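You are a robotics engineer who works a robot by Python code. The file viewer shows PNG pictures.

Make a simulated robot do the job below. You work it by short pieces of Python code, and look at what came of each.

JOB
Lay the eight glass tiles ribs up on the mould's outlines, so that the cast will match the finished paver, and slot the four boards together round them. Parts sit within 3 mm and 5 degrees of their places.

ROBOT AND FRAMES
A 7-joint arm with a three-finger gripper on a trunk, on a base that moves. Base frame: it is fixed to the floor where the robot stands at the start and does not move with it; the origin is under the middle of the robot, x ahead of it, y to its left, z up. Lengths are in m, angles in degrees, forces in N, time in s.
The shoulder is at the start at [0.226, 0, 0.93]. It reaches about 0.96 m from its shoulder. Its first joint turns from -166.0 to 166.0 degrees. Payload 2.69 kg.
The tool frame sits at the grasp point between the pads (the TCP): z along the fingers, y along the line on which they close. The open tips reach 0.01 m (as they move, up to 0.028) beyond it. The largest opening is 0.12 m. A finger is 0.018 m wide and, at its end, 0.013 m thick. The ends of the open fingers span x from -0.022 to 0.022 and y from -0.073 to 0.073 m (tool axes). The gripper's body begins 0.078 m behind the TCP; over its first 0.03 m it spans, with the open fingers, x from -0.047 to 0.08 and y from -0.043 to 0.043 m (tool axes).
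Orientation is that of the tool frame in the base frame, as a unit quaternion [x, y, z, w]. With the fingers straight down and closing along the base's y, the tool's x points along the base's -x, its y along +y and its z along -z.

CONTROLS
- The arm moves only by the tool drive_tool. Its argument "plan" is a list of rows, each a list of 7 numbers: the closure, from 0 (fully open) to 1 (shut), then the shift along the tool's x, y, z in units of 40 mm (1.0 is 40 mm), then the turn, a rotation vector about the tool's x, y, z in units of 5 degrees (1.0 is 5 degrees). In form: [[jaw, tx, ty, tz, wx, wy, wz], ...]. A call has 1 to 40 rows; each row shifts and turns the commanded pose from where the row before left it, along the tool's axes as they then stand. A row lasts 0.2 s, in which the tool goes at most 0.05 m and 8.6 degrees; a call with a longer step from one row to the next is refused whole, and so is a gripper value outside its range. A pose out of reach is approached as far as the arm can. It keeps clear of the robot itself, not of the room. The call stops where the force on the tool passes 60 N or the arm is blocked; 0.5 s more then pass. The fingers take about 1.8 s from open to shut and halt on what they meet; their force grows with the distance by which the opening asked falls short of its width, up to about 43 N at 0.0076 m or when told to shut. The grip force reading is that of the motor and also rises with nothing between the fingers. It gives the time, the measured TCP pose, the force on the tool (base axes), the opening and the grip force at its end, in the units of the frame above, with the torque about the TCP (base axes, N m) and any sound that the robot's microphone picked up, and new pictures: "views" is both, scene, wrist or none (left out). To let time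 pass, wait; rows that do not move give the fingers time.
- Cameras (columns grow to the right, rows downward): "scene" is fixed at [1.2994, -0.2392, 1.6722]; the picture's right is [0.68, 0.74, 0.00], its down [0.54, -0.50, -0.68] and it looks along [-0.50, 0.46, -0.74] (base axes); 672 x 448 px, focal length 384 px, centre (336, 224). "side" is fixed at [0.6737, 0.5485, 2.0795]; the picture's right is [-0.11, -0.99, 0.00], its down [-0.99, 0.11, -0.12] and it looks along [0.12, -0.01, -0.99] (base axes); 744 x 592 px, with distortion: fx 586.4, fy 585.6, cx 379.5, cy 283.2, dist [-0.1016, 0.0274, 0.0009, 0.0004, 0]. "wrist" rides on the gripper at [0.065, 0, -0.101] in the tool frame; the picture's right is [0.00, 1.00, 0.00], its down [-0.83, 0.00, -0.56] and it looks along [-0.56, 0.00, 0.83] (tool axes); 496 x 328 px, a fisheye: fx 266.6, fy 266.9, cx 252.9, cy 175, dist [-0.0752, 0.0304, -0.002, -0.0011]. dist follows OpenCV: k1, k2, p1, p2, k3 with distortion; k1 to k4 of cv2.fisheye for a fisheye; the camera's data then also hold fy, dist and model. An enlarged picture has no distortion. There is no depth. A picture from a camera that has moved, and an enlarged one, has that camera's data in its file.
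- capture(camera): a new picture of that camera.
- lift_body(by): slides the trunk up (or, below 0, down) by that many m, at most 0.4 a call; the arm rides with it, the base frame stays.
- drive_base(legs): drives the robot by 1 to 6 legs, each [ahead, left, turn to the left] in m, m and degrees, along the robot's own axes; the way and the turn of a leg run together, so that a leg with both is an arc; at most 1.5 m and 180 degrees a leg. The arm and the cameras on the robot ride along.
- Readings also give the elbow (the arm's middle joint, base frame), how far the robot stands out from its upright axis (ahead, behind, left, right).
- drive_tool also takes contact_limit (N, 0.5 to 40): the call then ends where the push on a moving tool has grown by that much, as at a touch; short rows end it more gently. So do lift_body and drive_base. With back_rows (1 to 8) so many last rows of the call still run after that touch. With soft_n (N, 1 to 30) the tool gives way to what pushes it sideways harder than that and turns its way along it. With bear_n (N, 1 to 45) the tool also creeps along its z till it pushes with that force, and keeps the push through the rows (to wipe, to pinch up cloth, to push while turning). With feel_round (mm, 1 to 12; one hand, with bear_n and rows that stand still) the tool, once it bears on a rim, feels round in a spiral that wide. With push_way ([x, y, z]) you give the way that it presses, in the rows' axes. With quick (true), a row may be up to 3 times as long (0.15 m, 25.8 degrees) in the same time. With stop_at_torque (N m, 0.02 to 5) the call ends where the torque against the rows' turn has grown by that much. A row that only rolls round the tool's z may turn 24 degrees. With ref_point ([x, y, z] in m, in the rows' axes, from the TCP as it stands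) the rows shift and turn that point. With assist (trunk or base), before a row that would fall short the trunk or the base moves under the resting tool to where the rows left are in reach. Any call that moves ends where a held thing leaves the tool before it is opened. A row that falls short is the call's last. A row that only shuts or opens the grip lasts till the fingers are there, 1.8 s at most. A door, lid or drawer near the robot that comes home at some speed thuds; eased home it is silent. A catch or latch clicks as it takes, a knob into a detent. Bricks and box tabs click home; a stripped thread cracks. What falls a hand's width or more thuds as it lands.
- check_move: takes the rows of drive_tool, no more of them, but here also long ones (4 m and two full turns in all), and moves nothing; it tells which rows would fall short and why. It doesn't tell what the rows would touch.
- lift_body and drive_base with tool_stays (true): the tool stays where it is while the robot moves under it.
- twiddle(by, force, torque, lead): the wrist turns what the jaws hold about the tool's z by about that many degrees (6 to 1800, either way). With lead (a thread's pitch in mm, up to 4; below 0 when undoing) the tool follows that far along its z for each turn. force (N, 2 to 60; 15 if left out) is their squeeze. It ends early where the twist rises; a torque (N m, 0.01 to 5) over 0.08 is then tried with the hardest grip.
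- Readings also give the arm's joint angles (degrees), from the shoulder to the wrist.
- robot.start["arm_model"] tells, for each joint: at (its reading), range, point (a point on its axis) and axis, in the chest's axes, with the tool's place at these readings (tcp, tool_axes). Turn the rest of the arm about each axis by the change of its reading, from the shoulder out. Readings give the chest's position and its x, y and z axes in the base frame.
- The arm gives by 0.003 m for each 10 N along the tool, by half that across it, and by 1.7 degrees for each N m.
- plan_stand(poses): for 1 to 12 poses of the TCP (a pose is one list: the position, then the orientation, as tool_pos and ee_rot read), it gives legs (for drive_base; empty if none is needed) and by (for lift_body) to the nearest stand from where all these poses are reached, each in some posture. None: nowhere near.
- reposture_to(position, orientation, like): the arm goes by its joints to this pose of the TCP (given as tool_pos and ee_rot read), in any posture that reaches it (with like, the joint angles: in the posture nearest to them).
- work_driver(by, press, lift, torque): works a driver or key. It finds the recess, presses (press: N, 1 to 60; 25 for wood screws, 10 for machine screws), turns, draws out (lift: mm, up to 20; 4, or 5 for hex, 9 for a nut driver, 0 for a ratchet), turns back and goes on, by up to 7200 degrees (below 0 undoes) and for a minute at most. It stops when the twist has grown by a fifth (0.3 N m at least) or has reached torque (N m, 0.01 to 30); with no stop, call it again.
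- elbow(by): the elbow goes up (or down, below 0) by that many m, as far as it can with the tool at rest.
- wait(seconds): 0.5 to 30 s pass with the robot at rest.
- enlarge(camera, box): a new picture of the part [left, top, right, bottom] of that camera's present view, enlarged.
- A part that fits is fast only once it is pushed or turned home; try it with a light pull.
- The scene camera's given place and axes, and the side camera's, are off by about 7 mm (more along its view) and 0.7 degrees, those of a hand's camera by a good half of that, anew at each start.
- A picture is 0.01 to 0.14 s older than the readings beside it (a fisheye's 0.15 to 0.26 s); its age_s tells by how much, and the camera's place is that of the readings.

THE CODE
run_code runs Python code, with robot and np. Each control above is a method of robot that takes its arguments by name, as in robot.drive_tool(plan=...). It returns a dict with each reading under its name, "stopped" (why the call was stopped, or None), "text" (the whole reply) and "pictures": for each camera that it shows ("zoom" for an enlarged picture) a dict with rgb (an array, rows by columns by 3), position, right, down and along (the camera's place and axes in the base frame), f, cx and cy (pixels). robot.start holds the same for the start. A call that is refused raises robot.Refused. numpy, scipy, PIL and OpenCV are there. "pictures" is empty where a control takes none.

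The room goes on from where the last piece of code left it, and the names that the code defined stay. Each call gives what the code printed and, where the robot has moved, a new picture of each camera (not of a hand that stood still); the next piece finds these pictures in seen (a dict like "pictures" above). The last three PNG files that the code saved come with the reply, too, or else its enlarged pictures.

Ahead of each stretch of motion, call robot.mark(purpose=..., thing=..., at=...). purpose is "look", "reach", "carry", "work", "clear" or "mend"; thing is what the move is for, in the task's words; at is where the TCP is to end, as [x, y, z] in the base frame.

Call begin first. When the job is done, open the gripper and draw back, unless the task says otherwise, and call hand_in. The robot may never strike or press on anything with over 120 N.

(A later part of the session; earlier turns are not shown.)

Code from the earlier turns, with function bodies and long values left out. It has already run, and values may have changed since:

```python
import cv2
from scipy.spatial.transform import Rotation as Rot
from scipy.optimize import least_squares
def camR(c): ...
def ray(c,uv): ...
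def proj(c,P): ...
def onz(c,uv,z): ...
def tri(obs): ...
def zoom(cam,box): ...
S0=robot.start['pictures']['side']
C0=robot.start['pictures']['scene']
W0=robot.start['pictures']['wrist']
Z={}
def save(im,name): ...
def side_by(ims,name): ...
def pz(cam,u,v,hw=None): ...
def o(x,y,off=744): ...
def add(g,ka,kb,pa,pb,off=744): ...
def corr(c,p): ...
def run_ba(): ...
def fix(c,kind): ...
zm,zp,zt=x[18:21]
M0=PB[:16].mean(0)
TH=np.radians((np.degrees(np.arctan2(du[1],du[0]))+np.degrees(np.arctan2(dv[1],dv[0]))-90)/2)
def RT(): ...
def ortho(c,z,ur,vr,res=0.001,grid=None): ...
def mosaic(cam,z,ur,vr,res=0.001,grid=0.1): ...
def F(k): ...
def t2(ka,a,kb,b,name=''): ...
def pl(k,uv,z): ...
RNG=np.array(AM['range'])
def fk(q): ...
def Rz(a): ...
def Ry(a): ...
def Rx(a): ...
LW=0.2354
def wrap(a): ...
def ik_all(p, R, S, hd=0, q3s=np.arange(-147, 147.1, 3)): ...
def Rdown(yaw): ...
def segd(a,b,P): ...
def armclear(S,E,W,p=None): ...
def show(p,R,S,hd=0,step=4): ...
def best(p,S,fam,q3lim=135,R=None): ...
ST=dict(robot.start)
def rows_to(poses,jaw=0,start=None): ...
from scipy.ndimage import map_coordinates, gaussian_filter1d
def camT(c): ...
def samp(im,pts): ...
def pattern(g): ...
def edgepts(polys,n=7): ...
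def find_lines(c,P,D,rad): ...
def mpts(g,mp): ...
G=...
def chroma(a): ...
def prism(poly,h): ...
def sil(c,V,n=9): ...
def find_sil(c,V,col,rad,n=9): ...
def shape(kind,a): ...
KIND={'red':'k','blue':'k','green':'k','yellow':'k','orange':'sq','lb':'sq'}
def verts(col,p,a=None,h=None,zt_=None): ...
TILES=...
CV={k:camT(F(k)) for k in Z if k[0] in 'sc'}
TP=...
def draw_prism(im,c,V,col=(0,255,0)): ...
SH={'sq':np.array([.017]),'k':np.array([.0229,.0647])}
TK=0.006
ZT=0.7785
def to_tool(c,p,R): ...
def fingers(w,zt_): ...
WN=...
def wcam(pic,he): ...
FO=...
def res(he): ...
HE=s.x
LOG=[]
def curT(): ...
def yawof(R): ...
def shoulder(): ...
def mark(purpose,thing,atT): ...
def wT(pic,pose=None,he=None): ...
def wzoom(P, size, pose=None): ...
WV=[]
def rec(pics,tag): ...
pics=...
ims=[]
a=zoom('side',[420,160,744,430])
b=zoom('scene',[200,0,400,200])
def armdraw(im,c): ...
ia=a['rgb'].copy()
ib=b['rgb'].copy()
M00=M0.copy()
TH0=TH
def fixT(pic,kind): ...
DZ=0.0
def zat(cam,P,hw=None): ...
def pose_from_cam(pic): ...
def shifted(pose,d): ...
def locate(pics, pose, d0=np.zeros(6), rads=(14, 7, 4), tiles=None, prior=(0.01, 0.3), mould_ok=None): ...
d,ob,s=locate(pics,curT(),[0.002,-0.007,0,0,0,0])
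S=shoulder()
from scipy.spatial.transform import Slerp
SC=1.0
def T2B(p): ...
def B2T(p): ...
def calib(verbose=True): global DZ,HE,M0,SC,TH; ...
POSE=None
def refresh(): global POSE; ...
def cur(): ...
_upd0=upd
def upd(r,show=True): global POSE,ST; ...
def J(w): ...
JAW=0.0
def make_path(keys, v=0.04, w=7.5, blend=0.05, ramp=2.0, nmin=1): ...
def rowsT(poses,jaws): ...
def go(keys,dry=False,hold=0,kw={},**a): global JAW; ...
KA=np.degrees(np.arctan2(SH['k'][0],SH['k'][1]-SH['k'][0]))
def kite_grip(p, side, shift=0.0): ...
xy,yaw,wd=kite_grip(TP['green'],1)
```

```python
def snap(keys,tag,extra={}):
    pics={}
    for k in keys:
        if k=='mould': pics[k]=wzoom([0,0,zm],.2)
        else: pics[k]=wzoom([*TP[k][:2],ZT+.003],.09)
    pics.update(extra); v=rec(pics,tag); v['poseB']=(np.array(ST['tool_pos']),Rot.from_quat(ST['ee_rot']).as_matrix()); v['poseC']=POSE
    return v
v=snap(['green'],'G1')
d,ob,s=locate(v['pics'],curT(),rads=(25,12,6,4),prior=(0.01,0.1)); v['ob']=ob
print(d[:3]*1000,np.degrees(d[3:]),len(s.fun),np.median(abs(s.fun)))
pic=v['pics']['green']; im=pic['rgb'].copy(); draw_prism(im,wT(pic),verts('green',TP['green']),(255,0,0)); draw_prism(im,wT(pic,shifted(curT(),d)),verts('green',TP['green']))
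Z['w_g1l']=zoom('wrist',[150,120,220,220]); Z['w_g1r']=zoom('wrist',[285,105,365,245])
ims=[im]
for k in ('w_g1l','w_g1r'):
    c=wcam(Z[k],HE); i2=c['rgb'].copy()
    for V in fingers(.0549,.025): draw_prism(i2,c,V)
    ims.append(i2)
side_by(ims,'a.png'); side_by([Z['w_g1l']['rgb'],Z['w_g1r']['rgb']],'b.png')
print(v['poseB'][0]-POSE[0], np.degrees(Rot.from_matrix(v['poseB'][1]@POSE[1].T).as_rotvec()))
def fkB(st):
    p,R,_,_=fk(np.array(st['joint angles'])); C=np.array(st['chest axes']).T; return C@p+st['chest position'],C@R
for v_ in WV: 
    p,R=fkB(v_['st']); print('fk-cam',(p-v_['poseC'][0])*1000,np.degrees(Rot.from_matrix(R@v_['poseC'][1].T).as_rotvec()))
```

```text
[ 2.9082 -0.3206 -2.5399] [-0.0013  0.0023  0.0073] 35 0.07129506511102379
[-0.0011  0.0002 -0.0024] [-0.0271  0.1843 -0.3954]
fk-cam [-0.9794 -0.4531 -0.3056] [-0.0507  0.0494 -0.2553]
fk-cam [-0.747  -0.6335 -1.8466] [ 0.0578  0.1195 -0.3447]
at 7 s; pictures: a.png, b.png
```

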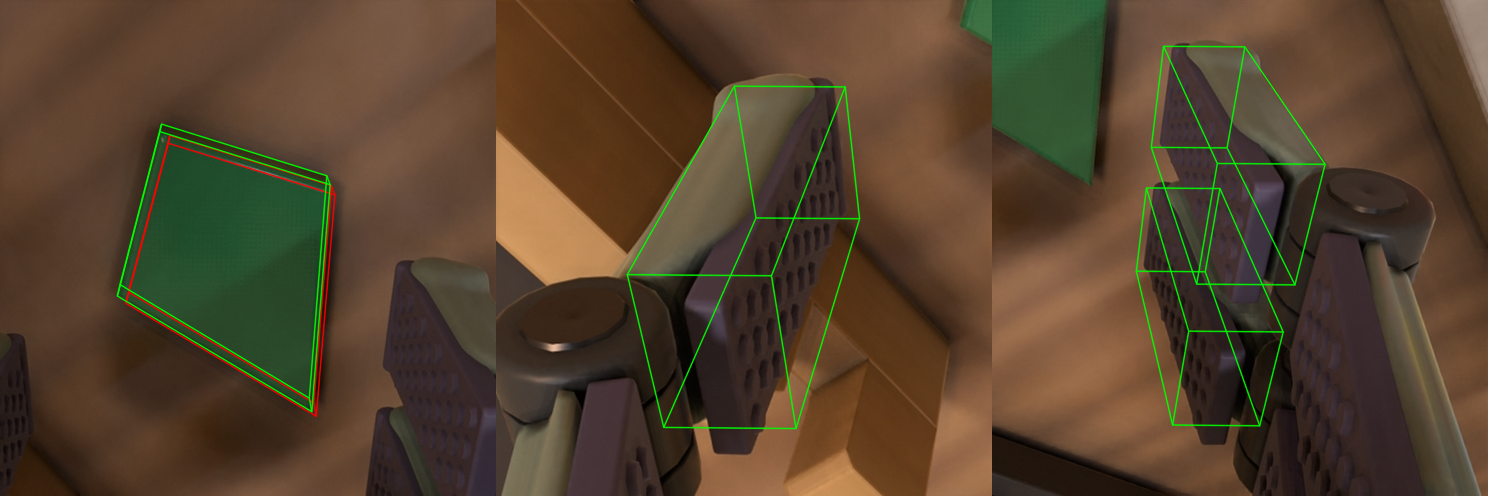

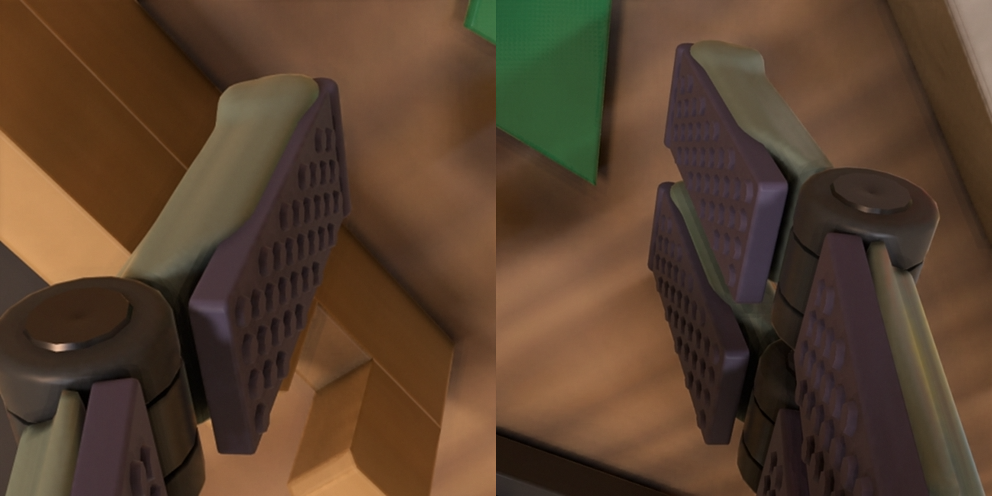

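```python
FO2=[('w_g1l',(336,78),(.009,-1)),('w_g1l',(351,214),(-.009,-1)),('w_g1r',(180,43),(.022,1)),('w_g1r',(168,147),(.004,1)),('w_g1r',(161,182),(-.004,1)),('w_g1r',(151,269),(-.022,1))]
def fit_tips(FOx):
    def res(y): return np.ravel([proj(wcam(Z[k],HE),[x_,sg*y[0]/2+y[2],y[1]])[0]-uv for k,uv,(x_,sg) in FOx])
    s=least_squares(res,[.055,.025,0],x_scale=.001); return s.x,s.fun
print(*fit_tips(FO2)); print(*fit_tips([(k,np.array(uv)/1.5,(P[0],np.sign(P[1]))) for k,uv,P in FO]))
def est_pose(st,pic):
    pc,Rc=pose_from_cam(pic); pb,Rb=np.array(st['tool_pos']),Rot.from_quat(st['ee_rot']).as_matrix(); pf,Rf=fkB(st)
    return (pc*1.0+pb*1.0+pf*.7)/2.7, Rot.from_matrix([Rc,Rb,Rf]).mean([1,1,1]).as_matrix()
def upd(r,show=True):
    global ST,POSE,WPIC
    ST=dict(r); WPIC=r['pictures']['wrist'] if 'wrist' in r.get('pictures',{}) else robot.capture(camera='wrist')['pictures']['wrist']
    POSE=est_pose(r,WPIC); return _upd0(r,show)
for v_ in WV: v_['poseC']=est_pose(v_['st'],list(v_['pics'].values())[0])
POSE=WV[-1]['poseC']
# paver tiles as landmarks
PAV={'p_or':('orange',[-.1394,-.3001,0]),'p_ye':('yellow',[-.0872,-.2834,-90]),'p_re':('red',[-.1215,-.248,180]),'p_lb':('lb',[-.035,-.3006,0])}
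def pav_verts(k,p=None):
    col=PAV[k][0]; p=PAV[k][1] if p is None else p
    return prism(shape(KIND[col],[.0164] if KIND[col]=='sq' else [.0223,.0625]),0.0002)@Rz(p[2]).T+[p[0],p[1],zp]
for k in PAV:
    p=np.array(PAV[k][1],float)
    for rad in (8,4):
        ob=[(c,find_sil(c,pav_verts(k,p),PAV[k][0],rad)) for c in (CV['s_paver'],CV['c_paver'])]
        def res(y):
            V=pav_verts(k,y); return np.concatenate([((proj(c,V[I]*(1-T)+V[J_]*T)-q)*n).sum(1)[ok] for c,(I,J_,T,q,n,ok) in ob])
        s=least_squares(res,p,loss='cauchy',x_scale=[.001,.001,1]); p=s.x
    PAV[k]=(PAV[k][0],p); print(k,p,len(s.fun),np.median(s.fun),np.median(abs(s.fun)))
obs=list(WV[1]['ob'])
for k in PAV:
    V=pav_verts(k); pic=wzoom(V.mean(0),.09); c=wT(pic,shifted(WV[1]['pose'],d))
    I,J_,T,q,n,ok=find_sil(c,V,PAV[k][0],14); P=V[I]*(1-T)+V[J_]*T; obs.append((pic,P[ok],q[ok],n[ok])); print(k,ok.sum())
WV[1]['ob']=obs; calib()
def relocate(v,prior=(0.003,0.15)):
    pose=(B2T(v['poseC'][0]),RT().T@v['poseC'][1])
    def res(d): return np.r_[np.concatenate([((proj(wT(pic,shifted(pose,d)),P)-q)*n).sum(1)/pic['f']*.2/(.0003*np.sqrt(len(P)/8)) for pic,P,q,n in v['ob'] if len(P)]),d[:3]/prior[0],d[3:]/np.radians(prior[1])]
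    s=least_squares(res,np.zeros(6),loss='soft_l1',x_scale=.001); return s.x,shifted(pose,s.x)
d,pv=relocate(WV[1]); print(d[:3]*1000,np.degrees(d[3:]),pv[0],curT()[0],pv[1][:,2])
print(*fit_tips(FO2))
```

```text
[ 0.0582  0.0264 -0.0001] [-0.0794  3.7132  0.0657 -1.1833 -0.2765  0.255  -0.9745 -3.3079  0.9164  2.1037  0.4425 -2.0509]
[0.1199 0.01   0.    ] [-0.1727  1.724   0.1689  0.4048 -3.9876  0.4583  0.177  -2.4828  1.6256  1.1043  2.8588 -1.919 ]
p_or [-0.1394 -0.3001 -0.1587] 76 0.03475667493195829 0.2917626799279922
p_ye [ -0.0872  -0.2826 -90.4809] 75 -0.24834345424830934 0.33612460476795014
p_re [ -0.1213  -0.248  179.834 ] 75 0.054116109673444636 0.2808596449545442
p_lb [-0.0351 -0.3006 -0.3517] 76 -0.6461546324574283 0.667218970744677
p_or 38
p_ye 36
p_re 37
p_lb 38
HE [ 5.311   0.6242 -5.3417] [ 0.4381  0.1387 -0.0944] map [-5.5571  1.0641  0.9916] -0.1329002890216327 0.994194854027554
   G0 [-0.37 -0.07 -0.11] [-0.01  0.04 -0.05] read-cam [ 0.2  0.8 -0.3]
   G1 [0.4  0.07 0.1 ] [-0.01 -0.04  0.03] read-cam [-0.5  0.3 -1. ]
[0.0765 0.2214 0.7829] [-0.0655 -0.0682  0.0381] [-0.1566 -0.4011  0.8456] [-0.1567 -0.4013  0.8448] [-0.0034 -0.0046 -1.    ]
[ 0.0583  0.0265 -0.0001] [-0.2503  4.3638  0.2493 -0.7423 -0.5166 -0.0463 -0.9995 -3.6687  0.9792  1.7094  0.6873 -2.5311]
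at 7 s; pictures: 076_zoom.png, 077_zoom.png, 078_zoom.png
```

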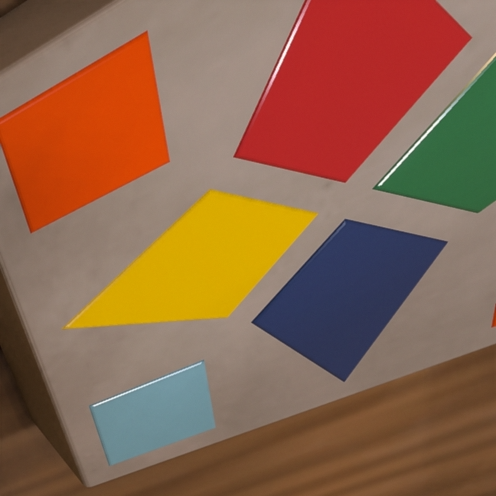

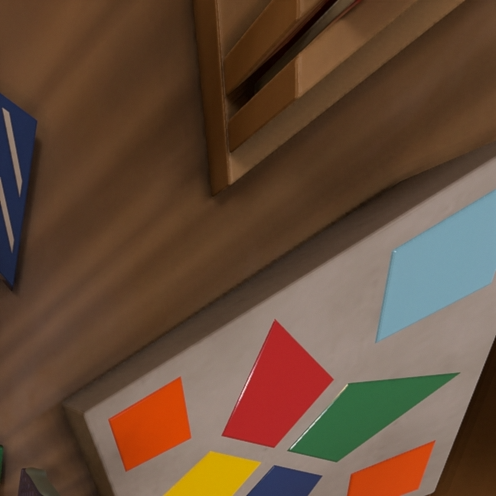

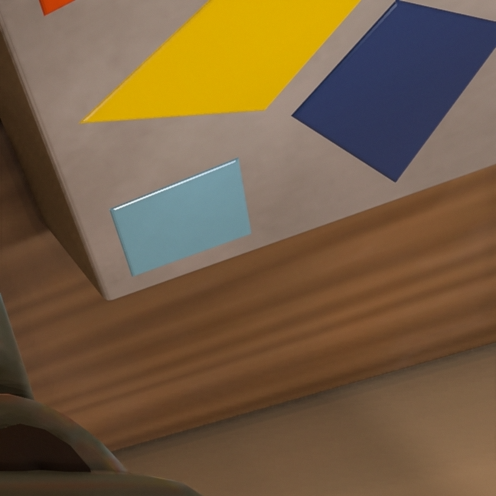

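```python
def tipz(w): return 0.028-0.0655+np.sqrt(0.0655**2-(w/2-0.015)**2)
def set_vis(pv):
    global POSE
    POSE=(T2B(pv[0]),RT()@pv[1])
set_vis(pv)
def go(keys,dry=False,hold=0,kw={},then_jaw=None,**a):
    global JAW
    poses,jaws=make_path(keys,**a); rows=rowsT(poses,jaws); jl=float(jaws[-1])
    rows+=[[jl,0,0,0,0,0,0]]*hold
    if then_jaw is not None: rows+=[[float(then_jaw),0,0,0,0,0,0]]*2; jl=float(then_jaw)
    if len(rows)>40: raise Exception('too many rows %d'%len(rows))
    ck=robot.check_move(plan=rows)['text']
    if dry or 'every row' not in ck: print(len(rows),'rows;',ck); return None
    r=robot.drive_tool(plan=rows,**kw); JAW=jl; upd(r)
    p,R=curT(); print('   %d rows, err'%len(rows),np.round((p-poses[-1][0])*1000,1),np.round(np.degrees(Rot.from_matrix(R@poses[-1][1].T).as_rotvec()),2))
    return r
ZG=ZT+0.028+0.0015
mark('reach','green glass tile',[*xy,ZG])
r=go([([*xy,ZG+.02],yaw),([*xy,ZG],yaw)],v=0.015,blend=.01,hold=1,then_jaw=J(.034)); print(r['text'])
Z['w_g2']=zoom('wrist',[190,100,320,230]); c=wT(Z['w_g2']); im=c['rgb'].copy(); draw_prism(im,c,verts('green',TP['green']))
side_by([Z['w_g2']['rgb'],im],'a.png')
```

```text
stop: None | t 9.8 | T [-155.1 -397.   807.6] yaw -34.4 z-axis [ 0.002 -0.001 -1.   ] | F [0.2, -0.6, 2.8] w 0.0405 25.3
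   q [-3.4, 93.1, 91.9, 74.3, 86.6, 88.9, 143.7] elbow [-0.308 -0.066  1.047] shoulder [-0.672 -0.053  1.03 ] clear [0.306 0.306 0.559] {}
   8 rows, err [ 1.7  1.3 -0.4] [-0.04 -0.14  0.08]
clock: 9.8
tool_pos: [1.0336, 0.0329, 0.8075]
ee_rot: [0.153, 0.988, 0.0, 0.001]
contact_force: [0.2, -0.6, 2.8]
mean force: [-0.36, -0.65, 1.8]
ft_torque: [-0.01, 0.02, -0.01]
gripper_width: 0.0405
finger_force: 25.3
joint angles: [-3.4, 93.1, 91.9, 74.3, 86.6, 88.9, 143.7]
elbow: [0.7924, 0.3028, 1.0469]
joints allow a turn about the tool's z of: [20.0, -320.0]
trunk travel left (down, up): [-0.607, 0.006]
robot x, y, heading: [0.2285, 0.1484, 17.0]
stands out: [0.786, 0.306, 0.306, 0.391]
chest position: [0.3468, 0.1809, 1.0297]
chest axes: [[0.9565, 0.2917, 0.0003], [-0.2917, 0.9565, 0.0], [-0.0003, 0.0, 1.0]]
at 10 s; pictures: scene, wrist, side, a.png
```

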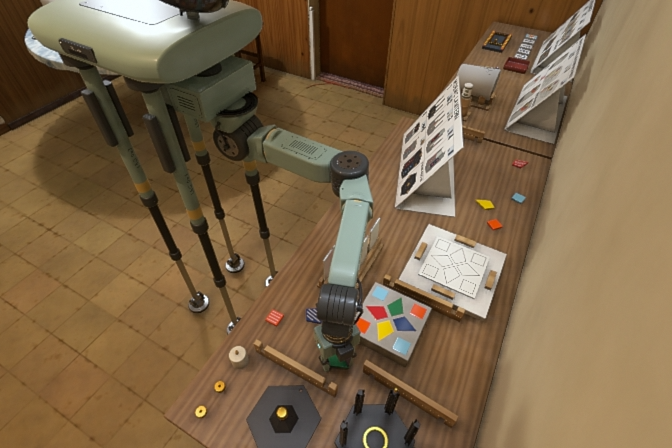

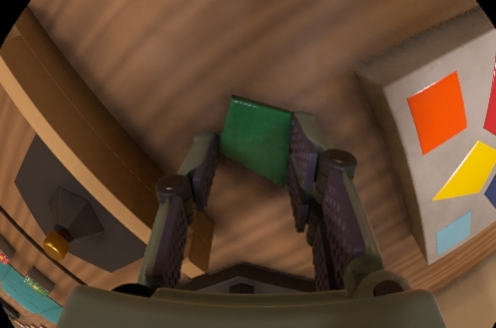

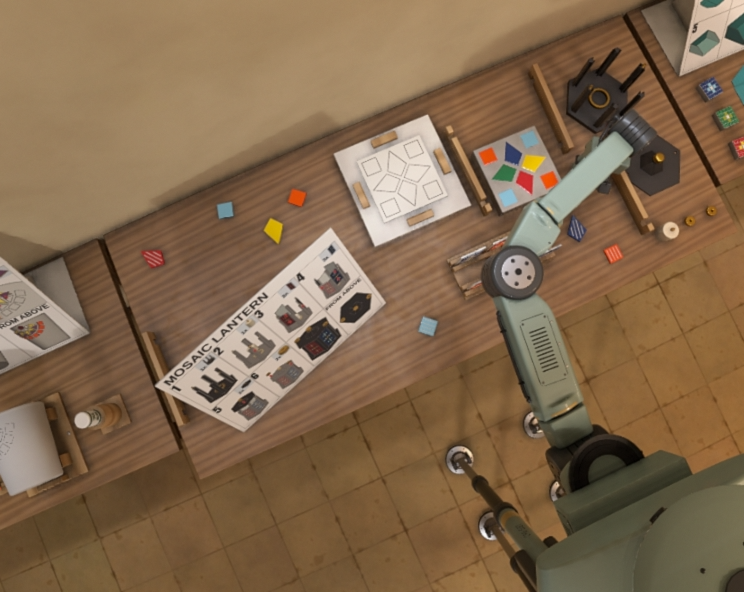

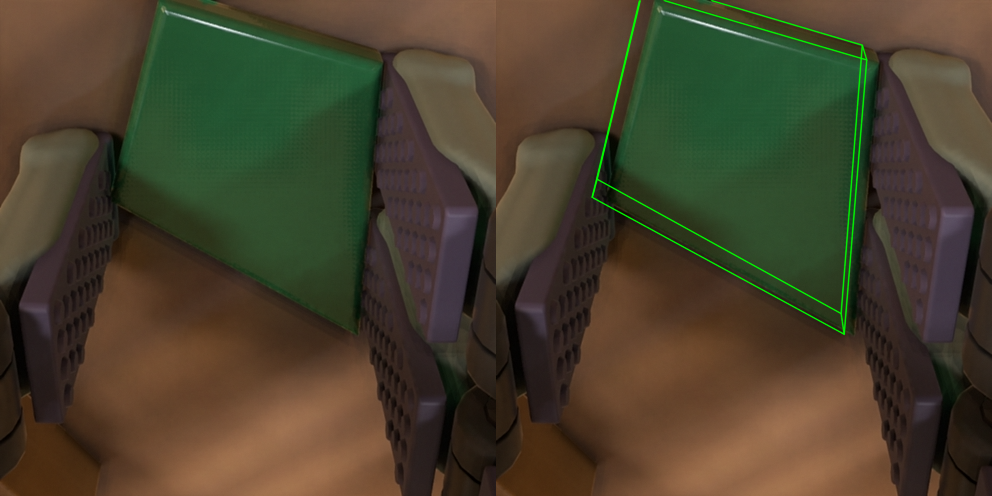

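```python
def hand_verts(col,h):
    # h = x,y,z of the tile's middle in the tool frame, and its turn about tool z
    return prism(shape(KIND[col],SH[KIND[col]]),TK)@Rz(h[3]).T+h[:3]
def inhand(col,h0,box=[175,80,335,240],zsig=0.001,name='a.png',rads=(16,8,4)):
    pic=zoom('wrist',box); c=wcam(pic,HE); h=np.array(h0,float)
    for rad in rads:
        I,J_,T,q,n,ok=find_sil(c,hand_verts(col,h),col,rad,13)
        def res(y):
            V=hand_verts(col,y); return np.r_[((proj(c,V[I]*(1-T)+V[J_]*T)-q)*n).sum(1)[ok],(y[2]-h0[2])/zsig*3]
        s=least_squares(res,h,loss='cauchy',f_scale=max(1,rad/5),x_scale=[.001,.001,.001,1]); h=s.x
    im=pic['rgb'].copy(); draw_prism(im,c,hand_verts(col,h))
    for a in q[ok]: cv2.circle(im,(int(a[0]),int(a[1])),1,(255,0,255),-1)
    if name: side_by([pic['rgb'],im],name)
    print('in hand',np.round(h[:3]*1000,2),round(h[3],2),ok.sum(),round(np.median(abs(s.fun)),2)); return h
def h_from(tp,xy,yaw,zt_=None):
    R=Rdown(yaw); d=R.T@np.r_[tp[:2]-xy,0]; a=R.T@Rz(tp[2])[:,0]
    return np.array([d[0],d[1],zt_ or 0.0265,np.degrees(np.arctan2(a[1],a[0]))])
h0=h_from(TP['green'],xy,yaw); print(h0); H=inhand('green',h0,zsig=.003)
def tcp_for(h,tp):
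    # TCP xy and yaw that put the held tile at table pose tp
    yaw=tp[2]-(180-h[3]); return np.array(tp[:2])-(Rdown(yaw)@np.r_[h[:2],0])[:2], yaw
print(tcp_for(H,TP['green']),xy,yaw)
# elbow model
def jac(q):
    p,R,pts,axs=fk(q); return np.r_[np.cross(axs,p-pts).T,axs.T],p,R,pts
def simulate(q,poses,st=None,Wt=np.ones(7)):
    st=st or ST; C=np.array(st['chest axes']).T; c0=np.array(st['chest position']); q=np.array(q,float); out=[]
    for pt,Rt in poses:
        pt=C.T@(T2B(pt)-c0); Rt=C.T@RT()@Rt
        for it in range(12):
            Jm,p,R,pts=jac(q); e=np.r_[pt-p,Rot.from_matrix(Rt@R.T).as_rotvec()]*min(1,.3+.15*it)
            Jw=Jm/Wt; q=q+np.degrees((Jw.T@np.linalg.solve(Jw@Jw.T+1e-5*np.eye(6),e))/Wt)
        out.append((q.copy(),B2T(C@fk(q)[2][3]+c0)))
    return out
_P=POSE; _J=JAW; POSE=WV[0]['poseC']
ps,_=make_path([([xy[0]-.02,xy[1]+.02,.98],yaw*.9),([*xy,ZT+.067],yaw)],blend=.1); POSE=_P
o_=simulate(WV[0]['st']['joint angles'],ps+[([*xy,ZG],Rdown(yaw))]); print(o_[-2],o_[-1])
# table edge from the side camera
EDGE=[]
for vv in (0.25,0.1,-0.05,-0.3,-0.4,-0.5,-0.6):
    c=zat('side',[-.425,vv,ZT]); Z_=c; us=np.arange(-.445,-.405,.0002); vs=vv+np.linspace(-.03,.03,21)
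    U,Vv=np.meshgrid(us,vs); pr=samp(c['rgb'],proj(c,np.c_[U.ravel(),Vv.ravel(),np.full(U.size,ZT)]).reshape(*U.shape,2)).mean(0)
    sc=chroma(pr); g=gaussian_filter1d(sc[:,2]-sc[:,1],2,order=1); print(vv,round(us[abs(g).argmax()],4),abs(g).max().round(4))
save(ortho(zat('side',[-.425,0.05,ZT]),ZT,(-.46,-.39),(-.05,.15),.0002) if False else zat('side',[-.425,0.05,ZT])['rgb'],'b.png')
```

```text
[  0.0055   0.003    0.0265 151.284 ]
in hand [ 4.15  2.44 25.08] 151.56 39 0.24
(array([-0.1575, -0.397 ]), np.float64(-34.185894795542794)) [-0.1568 -0.3983] -34.46624882149315
(array([ -3.0961,  96.2863,  90.3883,  73.629 ,  83.8408,  91.4016, 143.9375]), array([-0.3108, -0.0689,  1.0696])) (array([ -3.2232,  93.5381,  92.4523,  74.2396,  85.9103,  88.6088, 143.6336]), array([-0.3092, -0.068 ,  1.051 ]))
0.25 -0.4292 0.004
0.1 -0.4276 0.0037
-0.05 -0.425 0.0022
-0.3 -0.424 0.0025
-0.4 -0.423 0.0031
-0.5 -0.4214 0.0021
-0.6 -0.4224 0.0023
at 10 s; pictures: a.png, b.png
```

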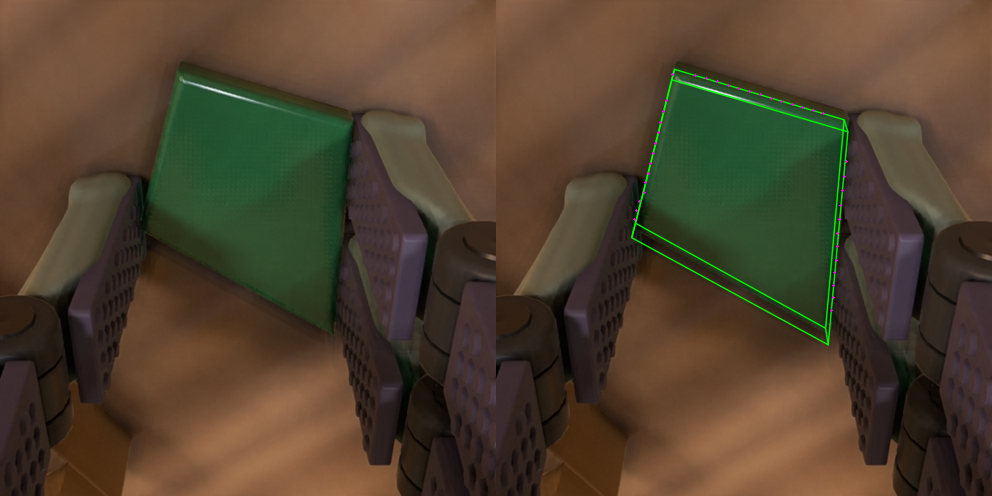

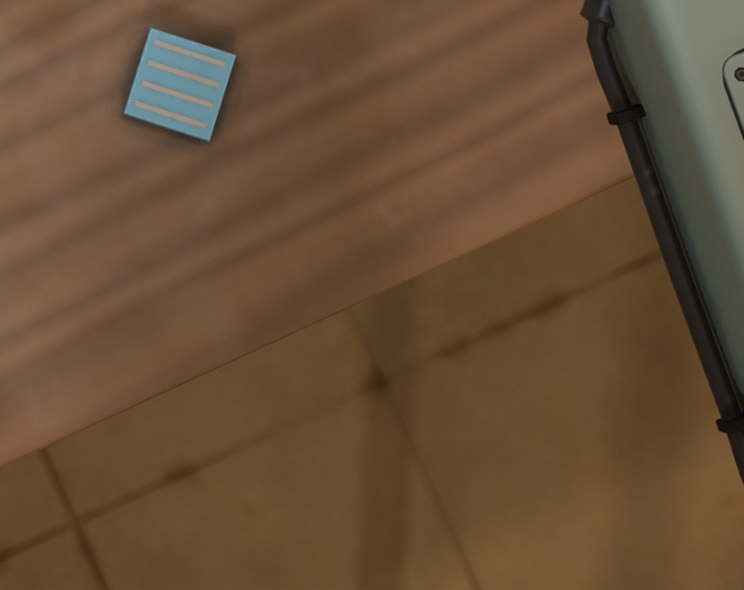

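```python
def edge_u(v): return -0.4268-0.0093*v
def go(keys,dry=False,hold=0,kw={},then_jaw=None,minclear=0.062,trust=0.6,**a):
    global JAW,POSE
    poses,jaws=make_path(keys,**a); rows=rowsT(poses,jaws); jl=float(jaws[-1])
    rows+=[[jl,0,0,0,0,0,0]]*hold
    if then_jaw is not None: rows+=[[float(then_jaw),0,0,0,0,0,0]]*2; jl=float(then_jaw)
    if len(rows)>40: raise Exception('too many rows %d'%len(rows))
    sim=simulate(ST['joint angles'],poses); S=shoulder()
    cl=np.array([armclear(S,E,p-LW*R[:,2],p) for (q,E),(p,R) in zip(sim,poses)]); Q=np.array([q for q,E in sim])
    mg=np.minimum(Q-RNG[:,0],RNG[:,1]-Q).min(0)
    ck=robot.check_move(plan=rows)['text']
    if dry or 'every row' not in ck or cl.min()<minclear:
        print('NOT RUN',len(rows),'rows;',ck,'\n  card',np.round(cl.min(0),3),'end q',np.round(Q[-1]),'margins',np.round(mg),'elbow',np.round(sim[-1][1],3)); return None
    r=robot.drive_tool(plan=rows,**kw); JAW=jl; upd(r)
    p,R=curT(); dr=Rot.from_matrix(R@poses[-1][1].T).as_rotvec()
    print('   %d rows, err'%len(rows),np.round((p-poses[-1][0])*1000,1),np.round(np.degrees(dr),2),'mean F',r.get('mean force'))
    if not r['stopped'] and np.linalg.norm(p-poses[-1][0])<0.005:
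        set_vis((poses[-1][0]*trust+p*(1-trust),Rot.from_rotvec(dr*.3).as_matrix()@poses[-1][1]))
    return r
set_vis((np.r_[xy,ZG]*.7+curT()[0]*.3,Rdown(yaw)))
H=np.array([.0048,.0029,.026,151.4])
SPOT={'green':-0.345,'yellow':-0.27,'lb2':-0.195,'orange2':-0.12}
tp=np.array([edge_u(-.345)+.007,-.345,0.5]); xy2,yaw2=tcp_for(H,tp); print(xy2,yaw2)
mark('carry','green glass tile',[*xy2,ZG])
r=go([([*xy,ZG+.045],yaw),([*xy2,ZG+.045],yaw2),([*xy2,ZG+.008],yaw2)],blend=.04,v=.035)
pic=wzoom([*tp[:2],ZT],.12); c=wT(pic); im=pic['rgb'].copy()
def draw_line(im,c,A,B,col=(255,255,0)):
    pts=proj(c,np.array(A)+(np.array(B)-A)*np.linspace(0,1,30)[:,None])-.5; cv2.polylines(im,[np.round(pts*16).astype(np.int32)],False,col,1,cv2.LINE_AA,4)
draw_line(im,c,[edge_u(-.42),-.42,ZT],[edge_u(-.27),-.27,ZT]); draw_prism(im,wcam(pic,HE),hand_verts('green',H)); side_by([pic['rgb'],im],'a.png')
```

```text
[-0.4137 -0.3498] -28.099999999999994
stop: stopped in row 8: the held thing left the tool; the commanded pose is now the measured one | t 11.8 | T [-288.4 -371.9  849.1] yaw -31.2 z-axis [ 0.013  0.002 -1.   ] | F [0.1, 0.4, 0.7] w 0.0343 0.1
   q [-12.6, 97.9, 87.9, 104.5, 82.6, 90.2, 119.3] elbow [-0.314 -0.009  1.083] shoulder [-0.672 -0.053  1.03 ] clear [0.283 0.283 0.541] {}
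   12 rows, err [125.3 -22.1  33.1] [ 0.15 -0.75 -3.07] mean F None
at 12 s; pictures: scene, wrist, side, a.png
```

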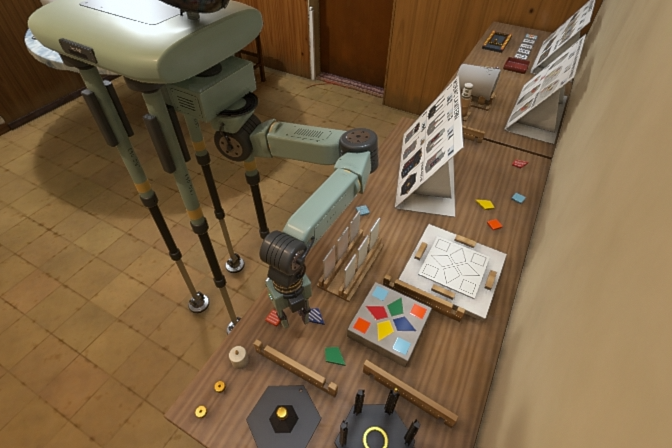

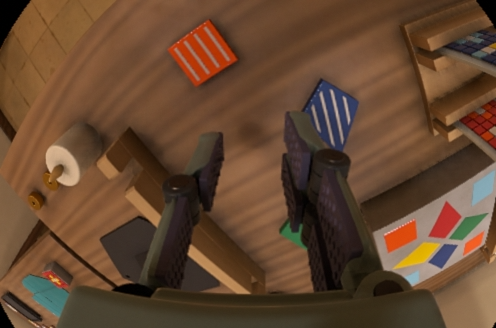

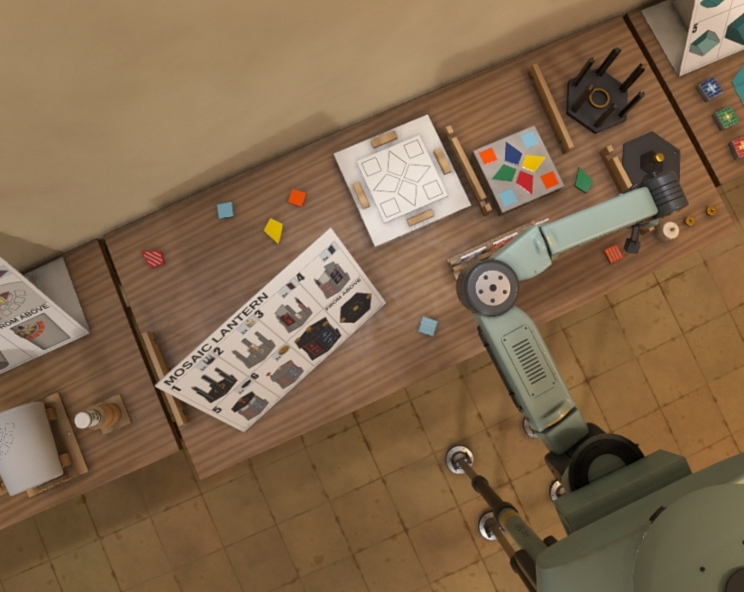

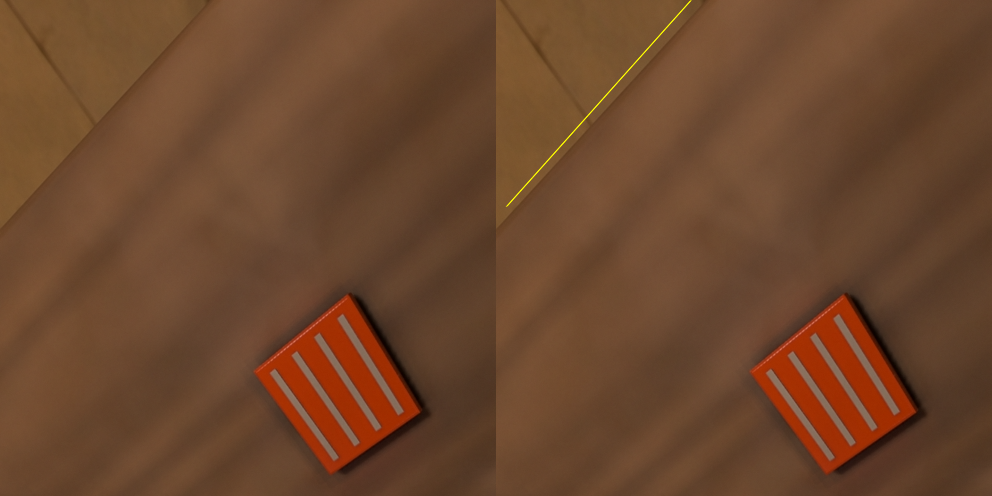

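```python
print(LOG[-1]['text'])
def onx(pic,uv,x_):
    c=wcam(pic,HE); d=ray(c,uv)[0]; t=(x_-c['position'][0])/d[0]; return np.round((c['position']+t*d)*1000,1)
Z['w_e_l']=zoom('wrist',[165,120,245,220]); Z['w_e_r']=zoom('wrist',[270,100,350,245])
up=lambda a:cv2.resize(a,None,fx=1.5,fy=1.5,interpolation=cv2.INTER_CUBIC)
def bright(a,g=.7): return (255*(a/255.)**g).astype(np.uint8)
side_by([bright(up(Z['w_e_l']['rgb'])),bright(up(Z['w_e_r']['rgb']))],'a.png')
save(bright(cv2.resize(Z['w_g2']['rgb'],None,fx=2.5,fy=2.5,interpolation=cv2.INTER_CUBIC)),'b.png')
side_by([bright(up(Z['w_g1l']['rgb'])),bright(up(Z['w_g1r']['rgb']))],'c.png')
```

```text
clock: 11.8
tool_pos: [0.8997, 0.0175, 0.8493]
ee_rot: [0.125, 0.992, 0.004, 0.005]
contact_force: [0.1, 0.4, 0.7]
ft_torque: [0.01, 0.02, -0.01]
gripper_width: 0.0343
finger_force: 0.1
joint angles: [-12.6, 97.9, 87.9, 104.5, 82.6, 90.2, 119.3]
elbow: [0.77, 0.3558, 1.0826]
joints allow a turn about the tool's z of: [50.0, -300.0]
trunk travel left (down, up): [-0.607, 0.006]
robot x, y, heading: [0.2266, 0.1462, 17.2]
stands out: [0.665, 0.306, 0.306, 0.367]
chest position: [0.3469, 0.1809, 1.0296]
chest axes: [[0.9565, 0.2917, 0.0001], [-0.2917, 0.9565, 0.0], [-0.0001, 0.0, 1.0]]
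stopped in row 8: the held thing left the tool; the commanded pose is now the measured one
at 12 s; pictures: a.png, b.png, c.png
```

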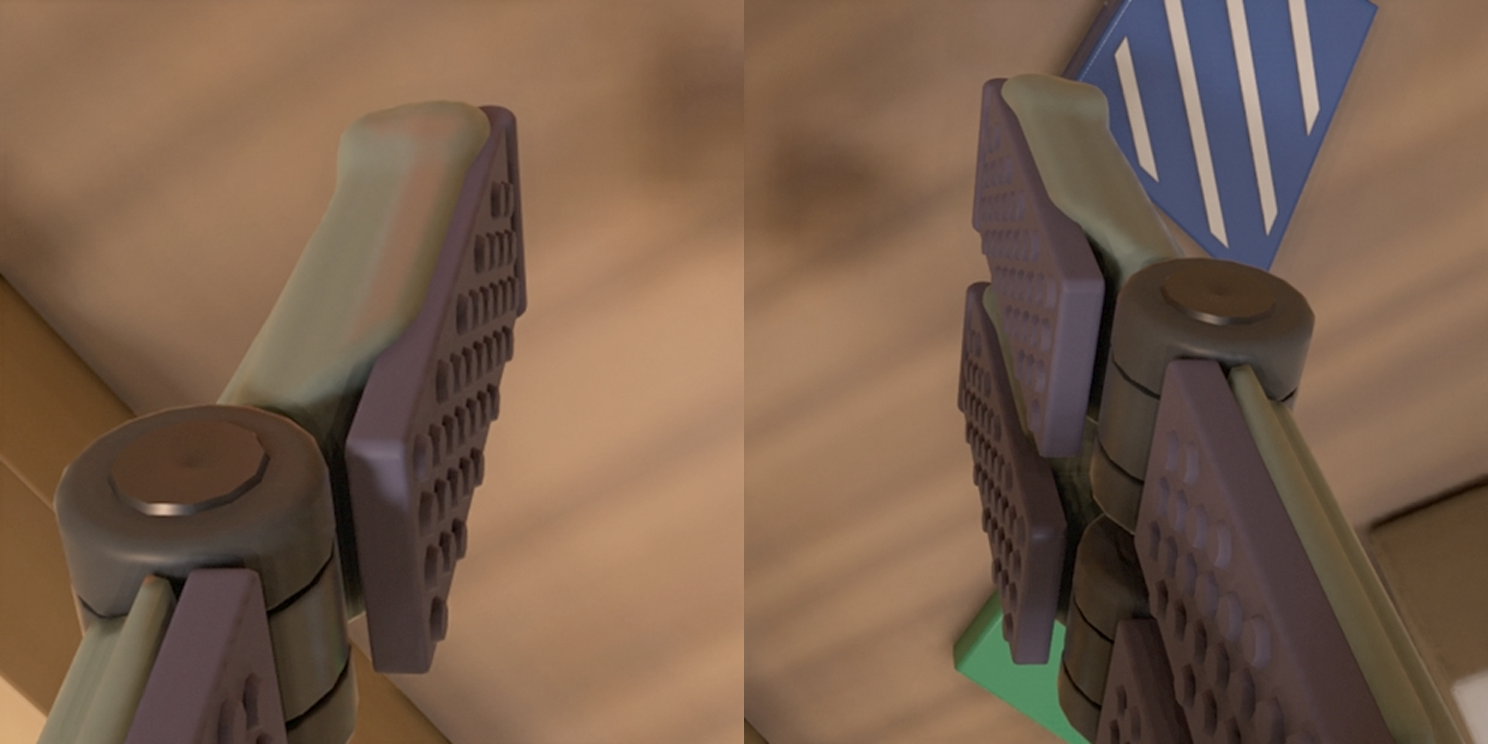

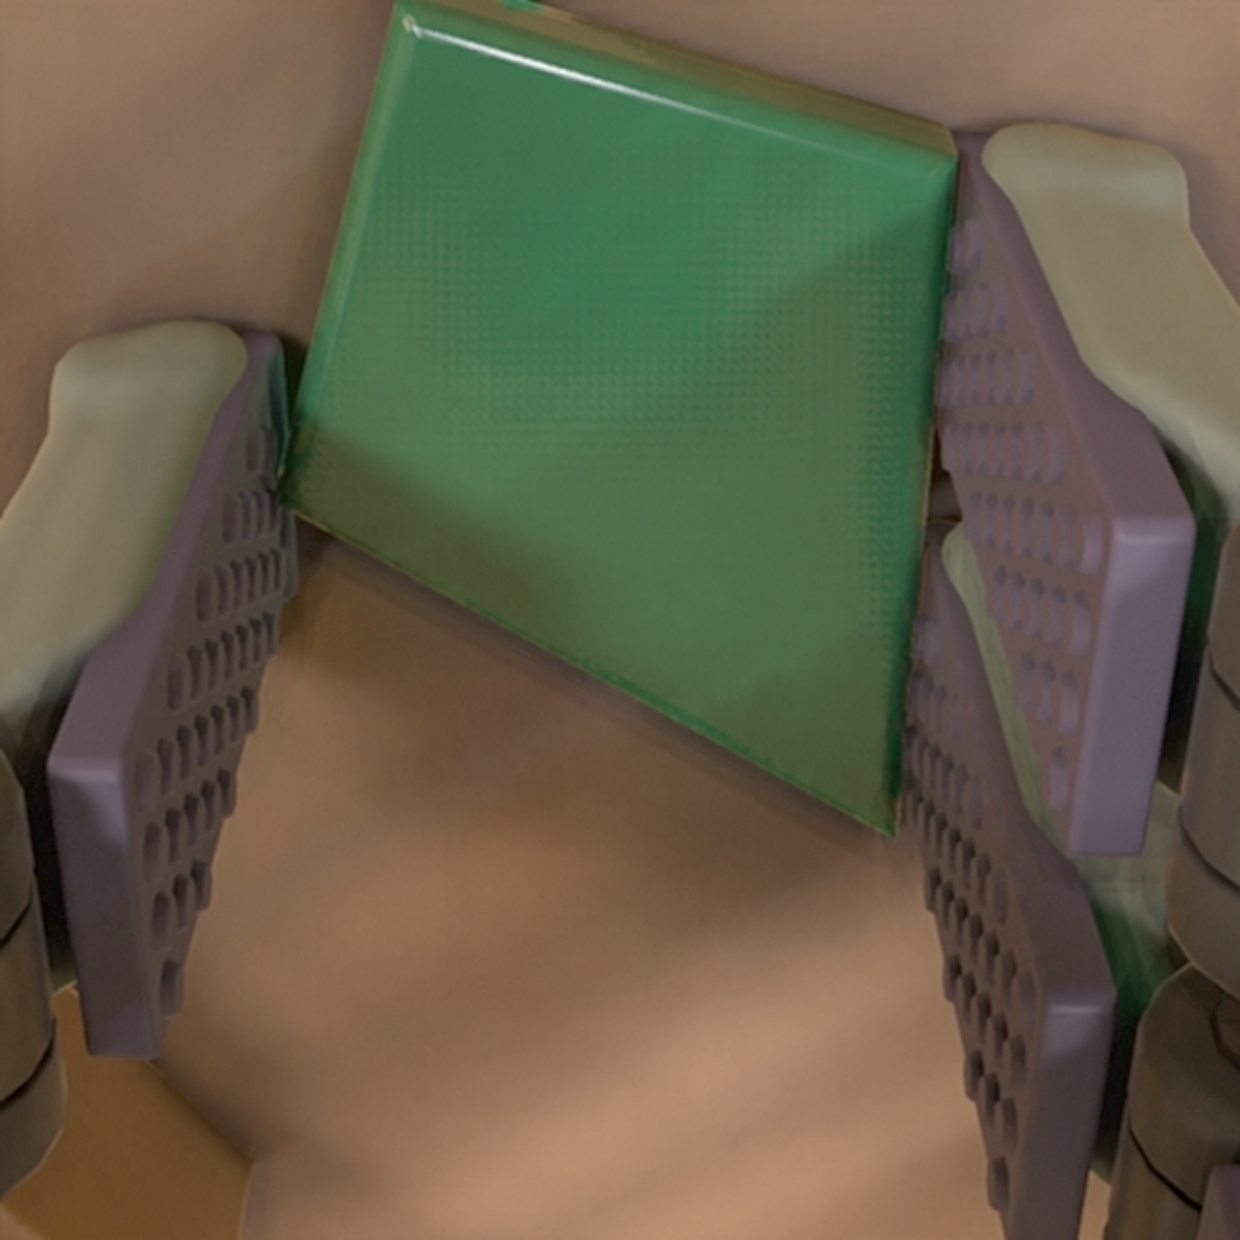

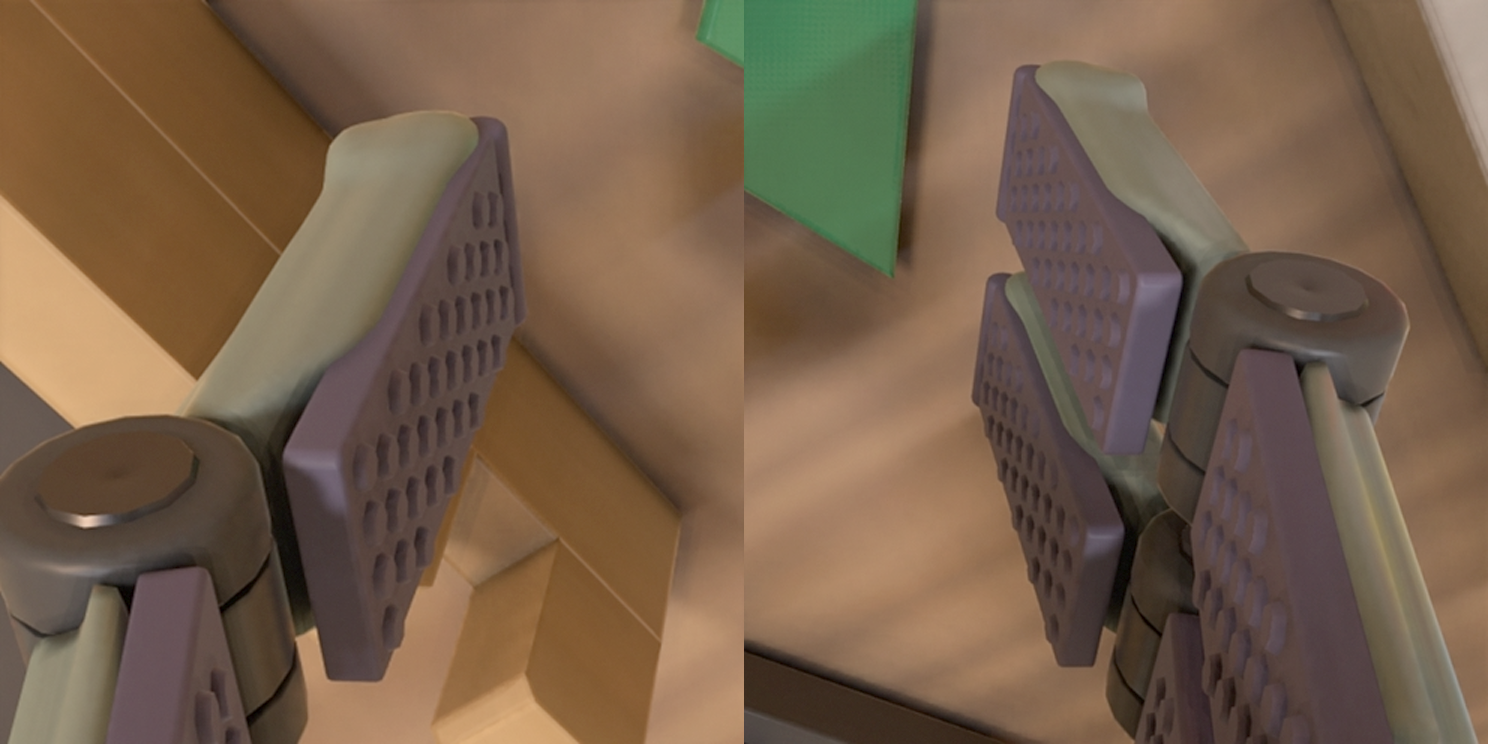

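```python
print('free 34.3')
print(' single tip',onx(Z['w_e_l'],np.array((516,108))/1.5,.009),onx(Z['w_e_l'],np.array((526,312))/1.5,-.009),'base',onx(Z['w_e_l'],np.array((406,446))/1.5,.009),onx(Z['w_e_l'],np.array((431,674))/1.5,-.009))
f=lambda x_,y_:np.array((x_-744,y_))/1.5
print(' pair tip',onx(Z['w_e_r'],f(983,80),.022),onx(Z['w_e_r'],f(972,230),.004),onx(Z['w_e_r'],f(966,284),-.004),onx(Z['w_e_r'],f(958,408),-.022))
print(' pair base',onx(Z['w_e_r'],f(1058,282),.022),onx(Z['w_e_r'],f(1041,458),.004),onx(Z['w_e_r'],f(1027,530),-.004),onx(Z['w_e_r'],f(1013,664),-.022))
print('free 54.9')
print(' single tip',onx(Z['w_g1l'],np.array((505,118))/1.5,.009),onx(Z['w_g1l'],np.array((526,322))/1.5,-.009),'base',onx(Z['w_g1l'],np.array((342,456))/1.5,.009),onx(Z['w_g1l'],np.array((384,682))/1.5,-.009))
print(' pair tip',onx(Z['w_g1r'],f(1014,66),.022),onx(Z['w_g1r'],f(996,220),.004),onx(Z['w_g1r'],f(986,274),-.004),onx(Z['w_g1r'],f(972,402),-.022))
print(' pair base',onx(Z['w_g1r'],f(1139,277),.022),onx(Z['w_g1r'],f(1104,454),.004),onx(Z['w_g1r'],f(1084,530),-.004),onx(Z['w_g1r'],f(1058,667),-.022))
print('grip 40.5'); g=lambda x_,y_:np.array((x_,y_))/2.5; pc=Z['w_g2']
print(' single tip',onx(pc,g(281,334),.009),onx(pc,g(298,595),-.009),'base',onx(pc,g(122,768),.009),onx(pc,g(158,1060),-.009))
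print(' pair tip',onx(pc,g(952,131),.022),'base',onx(pc,g(1114,525),.022),onx(pc,g(1070,855),.004),onx(pc,g(1042,1003),-.004))
c=wcam(pc,HE); V=shape('k',SH['k'])
# top corners: O, A(pair side), T, B ; bottom of A
ob_=[((398,12),0,-1),((958,158),None,-1),((895,838),2,-1),((279,500),None,-1),((946,124),None,1)]
def res(y):
    W_=prism(V,y[4])@Rz(y[3]).T+y[:3]; iA=1 if W_[1,1]>W_[3,1] else 3; iB=4-iA
    return np.ravel(proj(c,W_[[0,iA,2,iB,4+iA]])-np.array([g(*a[0]) for a in ob_]))
s=least_squares(res,np.r_[H,.006],x_scale=[.001]*3+[1,.001]); print(s.x,s.fun)
def fit_tile(name,views,p0=None,rads=(14,7,4),col=None):
    col=col or TILES[name][0]; p=np.array(TP[name] if p0 is None else p0,float)
    for rad in rads:
        ob=[(c,find_sil(c,verts(col,p,zt_=zt0),col,rad)) for c,zt0 in views]
        def res(y): return np.concatenate([((proj(c,(lambda V:V[I]*(1-T)+V[J_]*T)(verts(col,y,zt_=zt0)))-q)*n).sum(1)[ok] for (c,(I,J_,T,q,n,ok)),(_,zt0) in zip(ob,views)])
        s=least_squares(res,p,loss='cauchy',f_scale=max(1,rad/5),x_scale=[.001,.001,1]); p=s.x
    print(name,np.round(p[:2]*1000,1),round(p[2],1),len(s.fun),round(np.median(abs(s.fun)),2)); return p
vs=[(zat(k,[-.165,-.39,ZT]),ZT) for k in ('side','scene')]
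p=fit_tile('green',vs,[-.168,-.385,-6],rads=(25,14,7,4)); ims=[]
for c,_ in vs: im=c['rgb'].copy(); draw_prism(im,c,verts('green',p)); ims.append(im)
side_by(ims,'a.png')
```

```text
free 34.3
 single tip [  9.  -16.9  28.5] [ -9.  -17.1  27.6] base [  9.  -18.5 -18. ] [ -9.  -18.7 -17.3]
 pair tip [22.  17.  27.3] [ 4.  17.  26.7] [-4.  16.9 28. ] [-22.   17.   27.5]
 pair base [ 22.   18.6 -18.6] [  4.   19.  -17.9] [ -4.   18.5 -18.2] [-22.   18.8 -17.5]
free 54.9
 single tip [  9.  -29.3  27.5] [ -9.  -29.2  26.1] base [  9.  -30.6 -19.2] [ -9.  -30.9 -18.6]
 pair tip [22.  29.1 26. ] [ 4.  29.  25.2] [-4.  29.  26.9] [-22.   29.1  26. ]
 pair base [ 22.   30.8 -20.1] [  4.   31.3 -19. ] [ -4.   30.6 -19.6] [-22.   31.  -18.9]
grip 40.5
 single tip [  9.  -19.6  28.2] [ -9.  -19.7  27.4] base [  9.  -21.3 -18.2] [ -9.  -21.6 -17.5]
 pair tip [22.  20.1 28. ] base [ 22.   21.5 -18.8] [  4.   21.8 -17.6] [ -4.   21.2 -18.7]
[  0.0046   0.003    0.028  151.0012   0.0062] [ 1.184  -3.2411 -1.3619  1.8571  1.6508 -0.2388  0.1176  1.3793 -1.4071  0.4544]
green [-167.4 -385.7] -11.1 59 0.25
at 12 s; pictures: a.png
```

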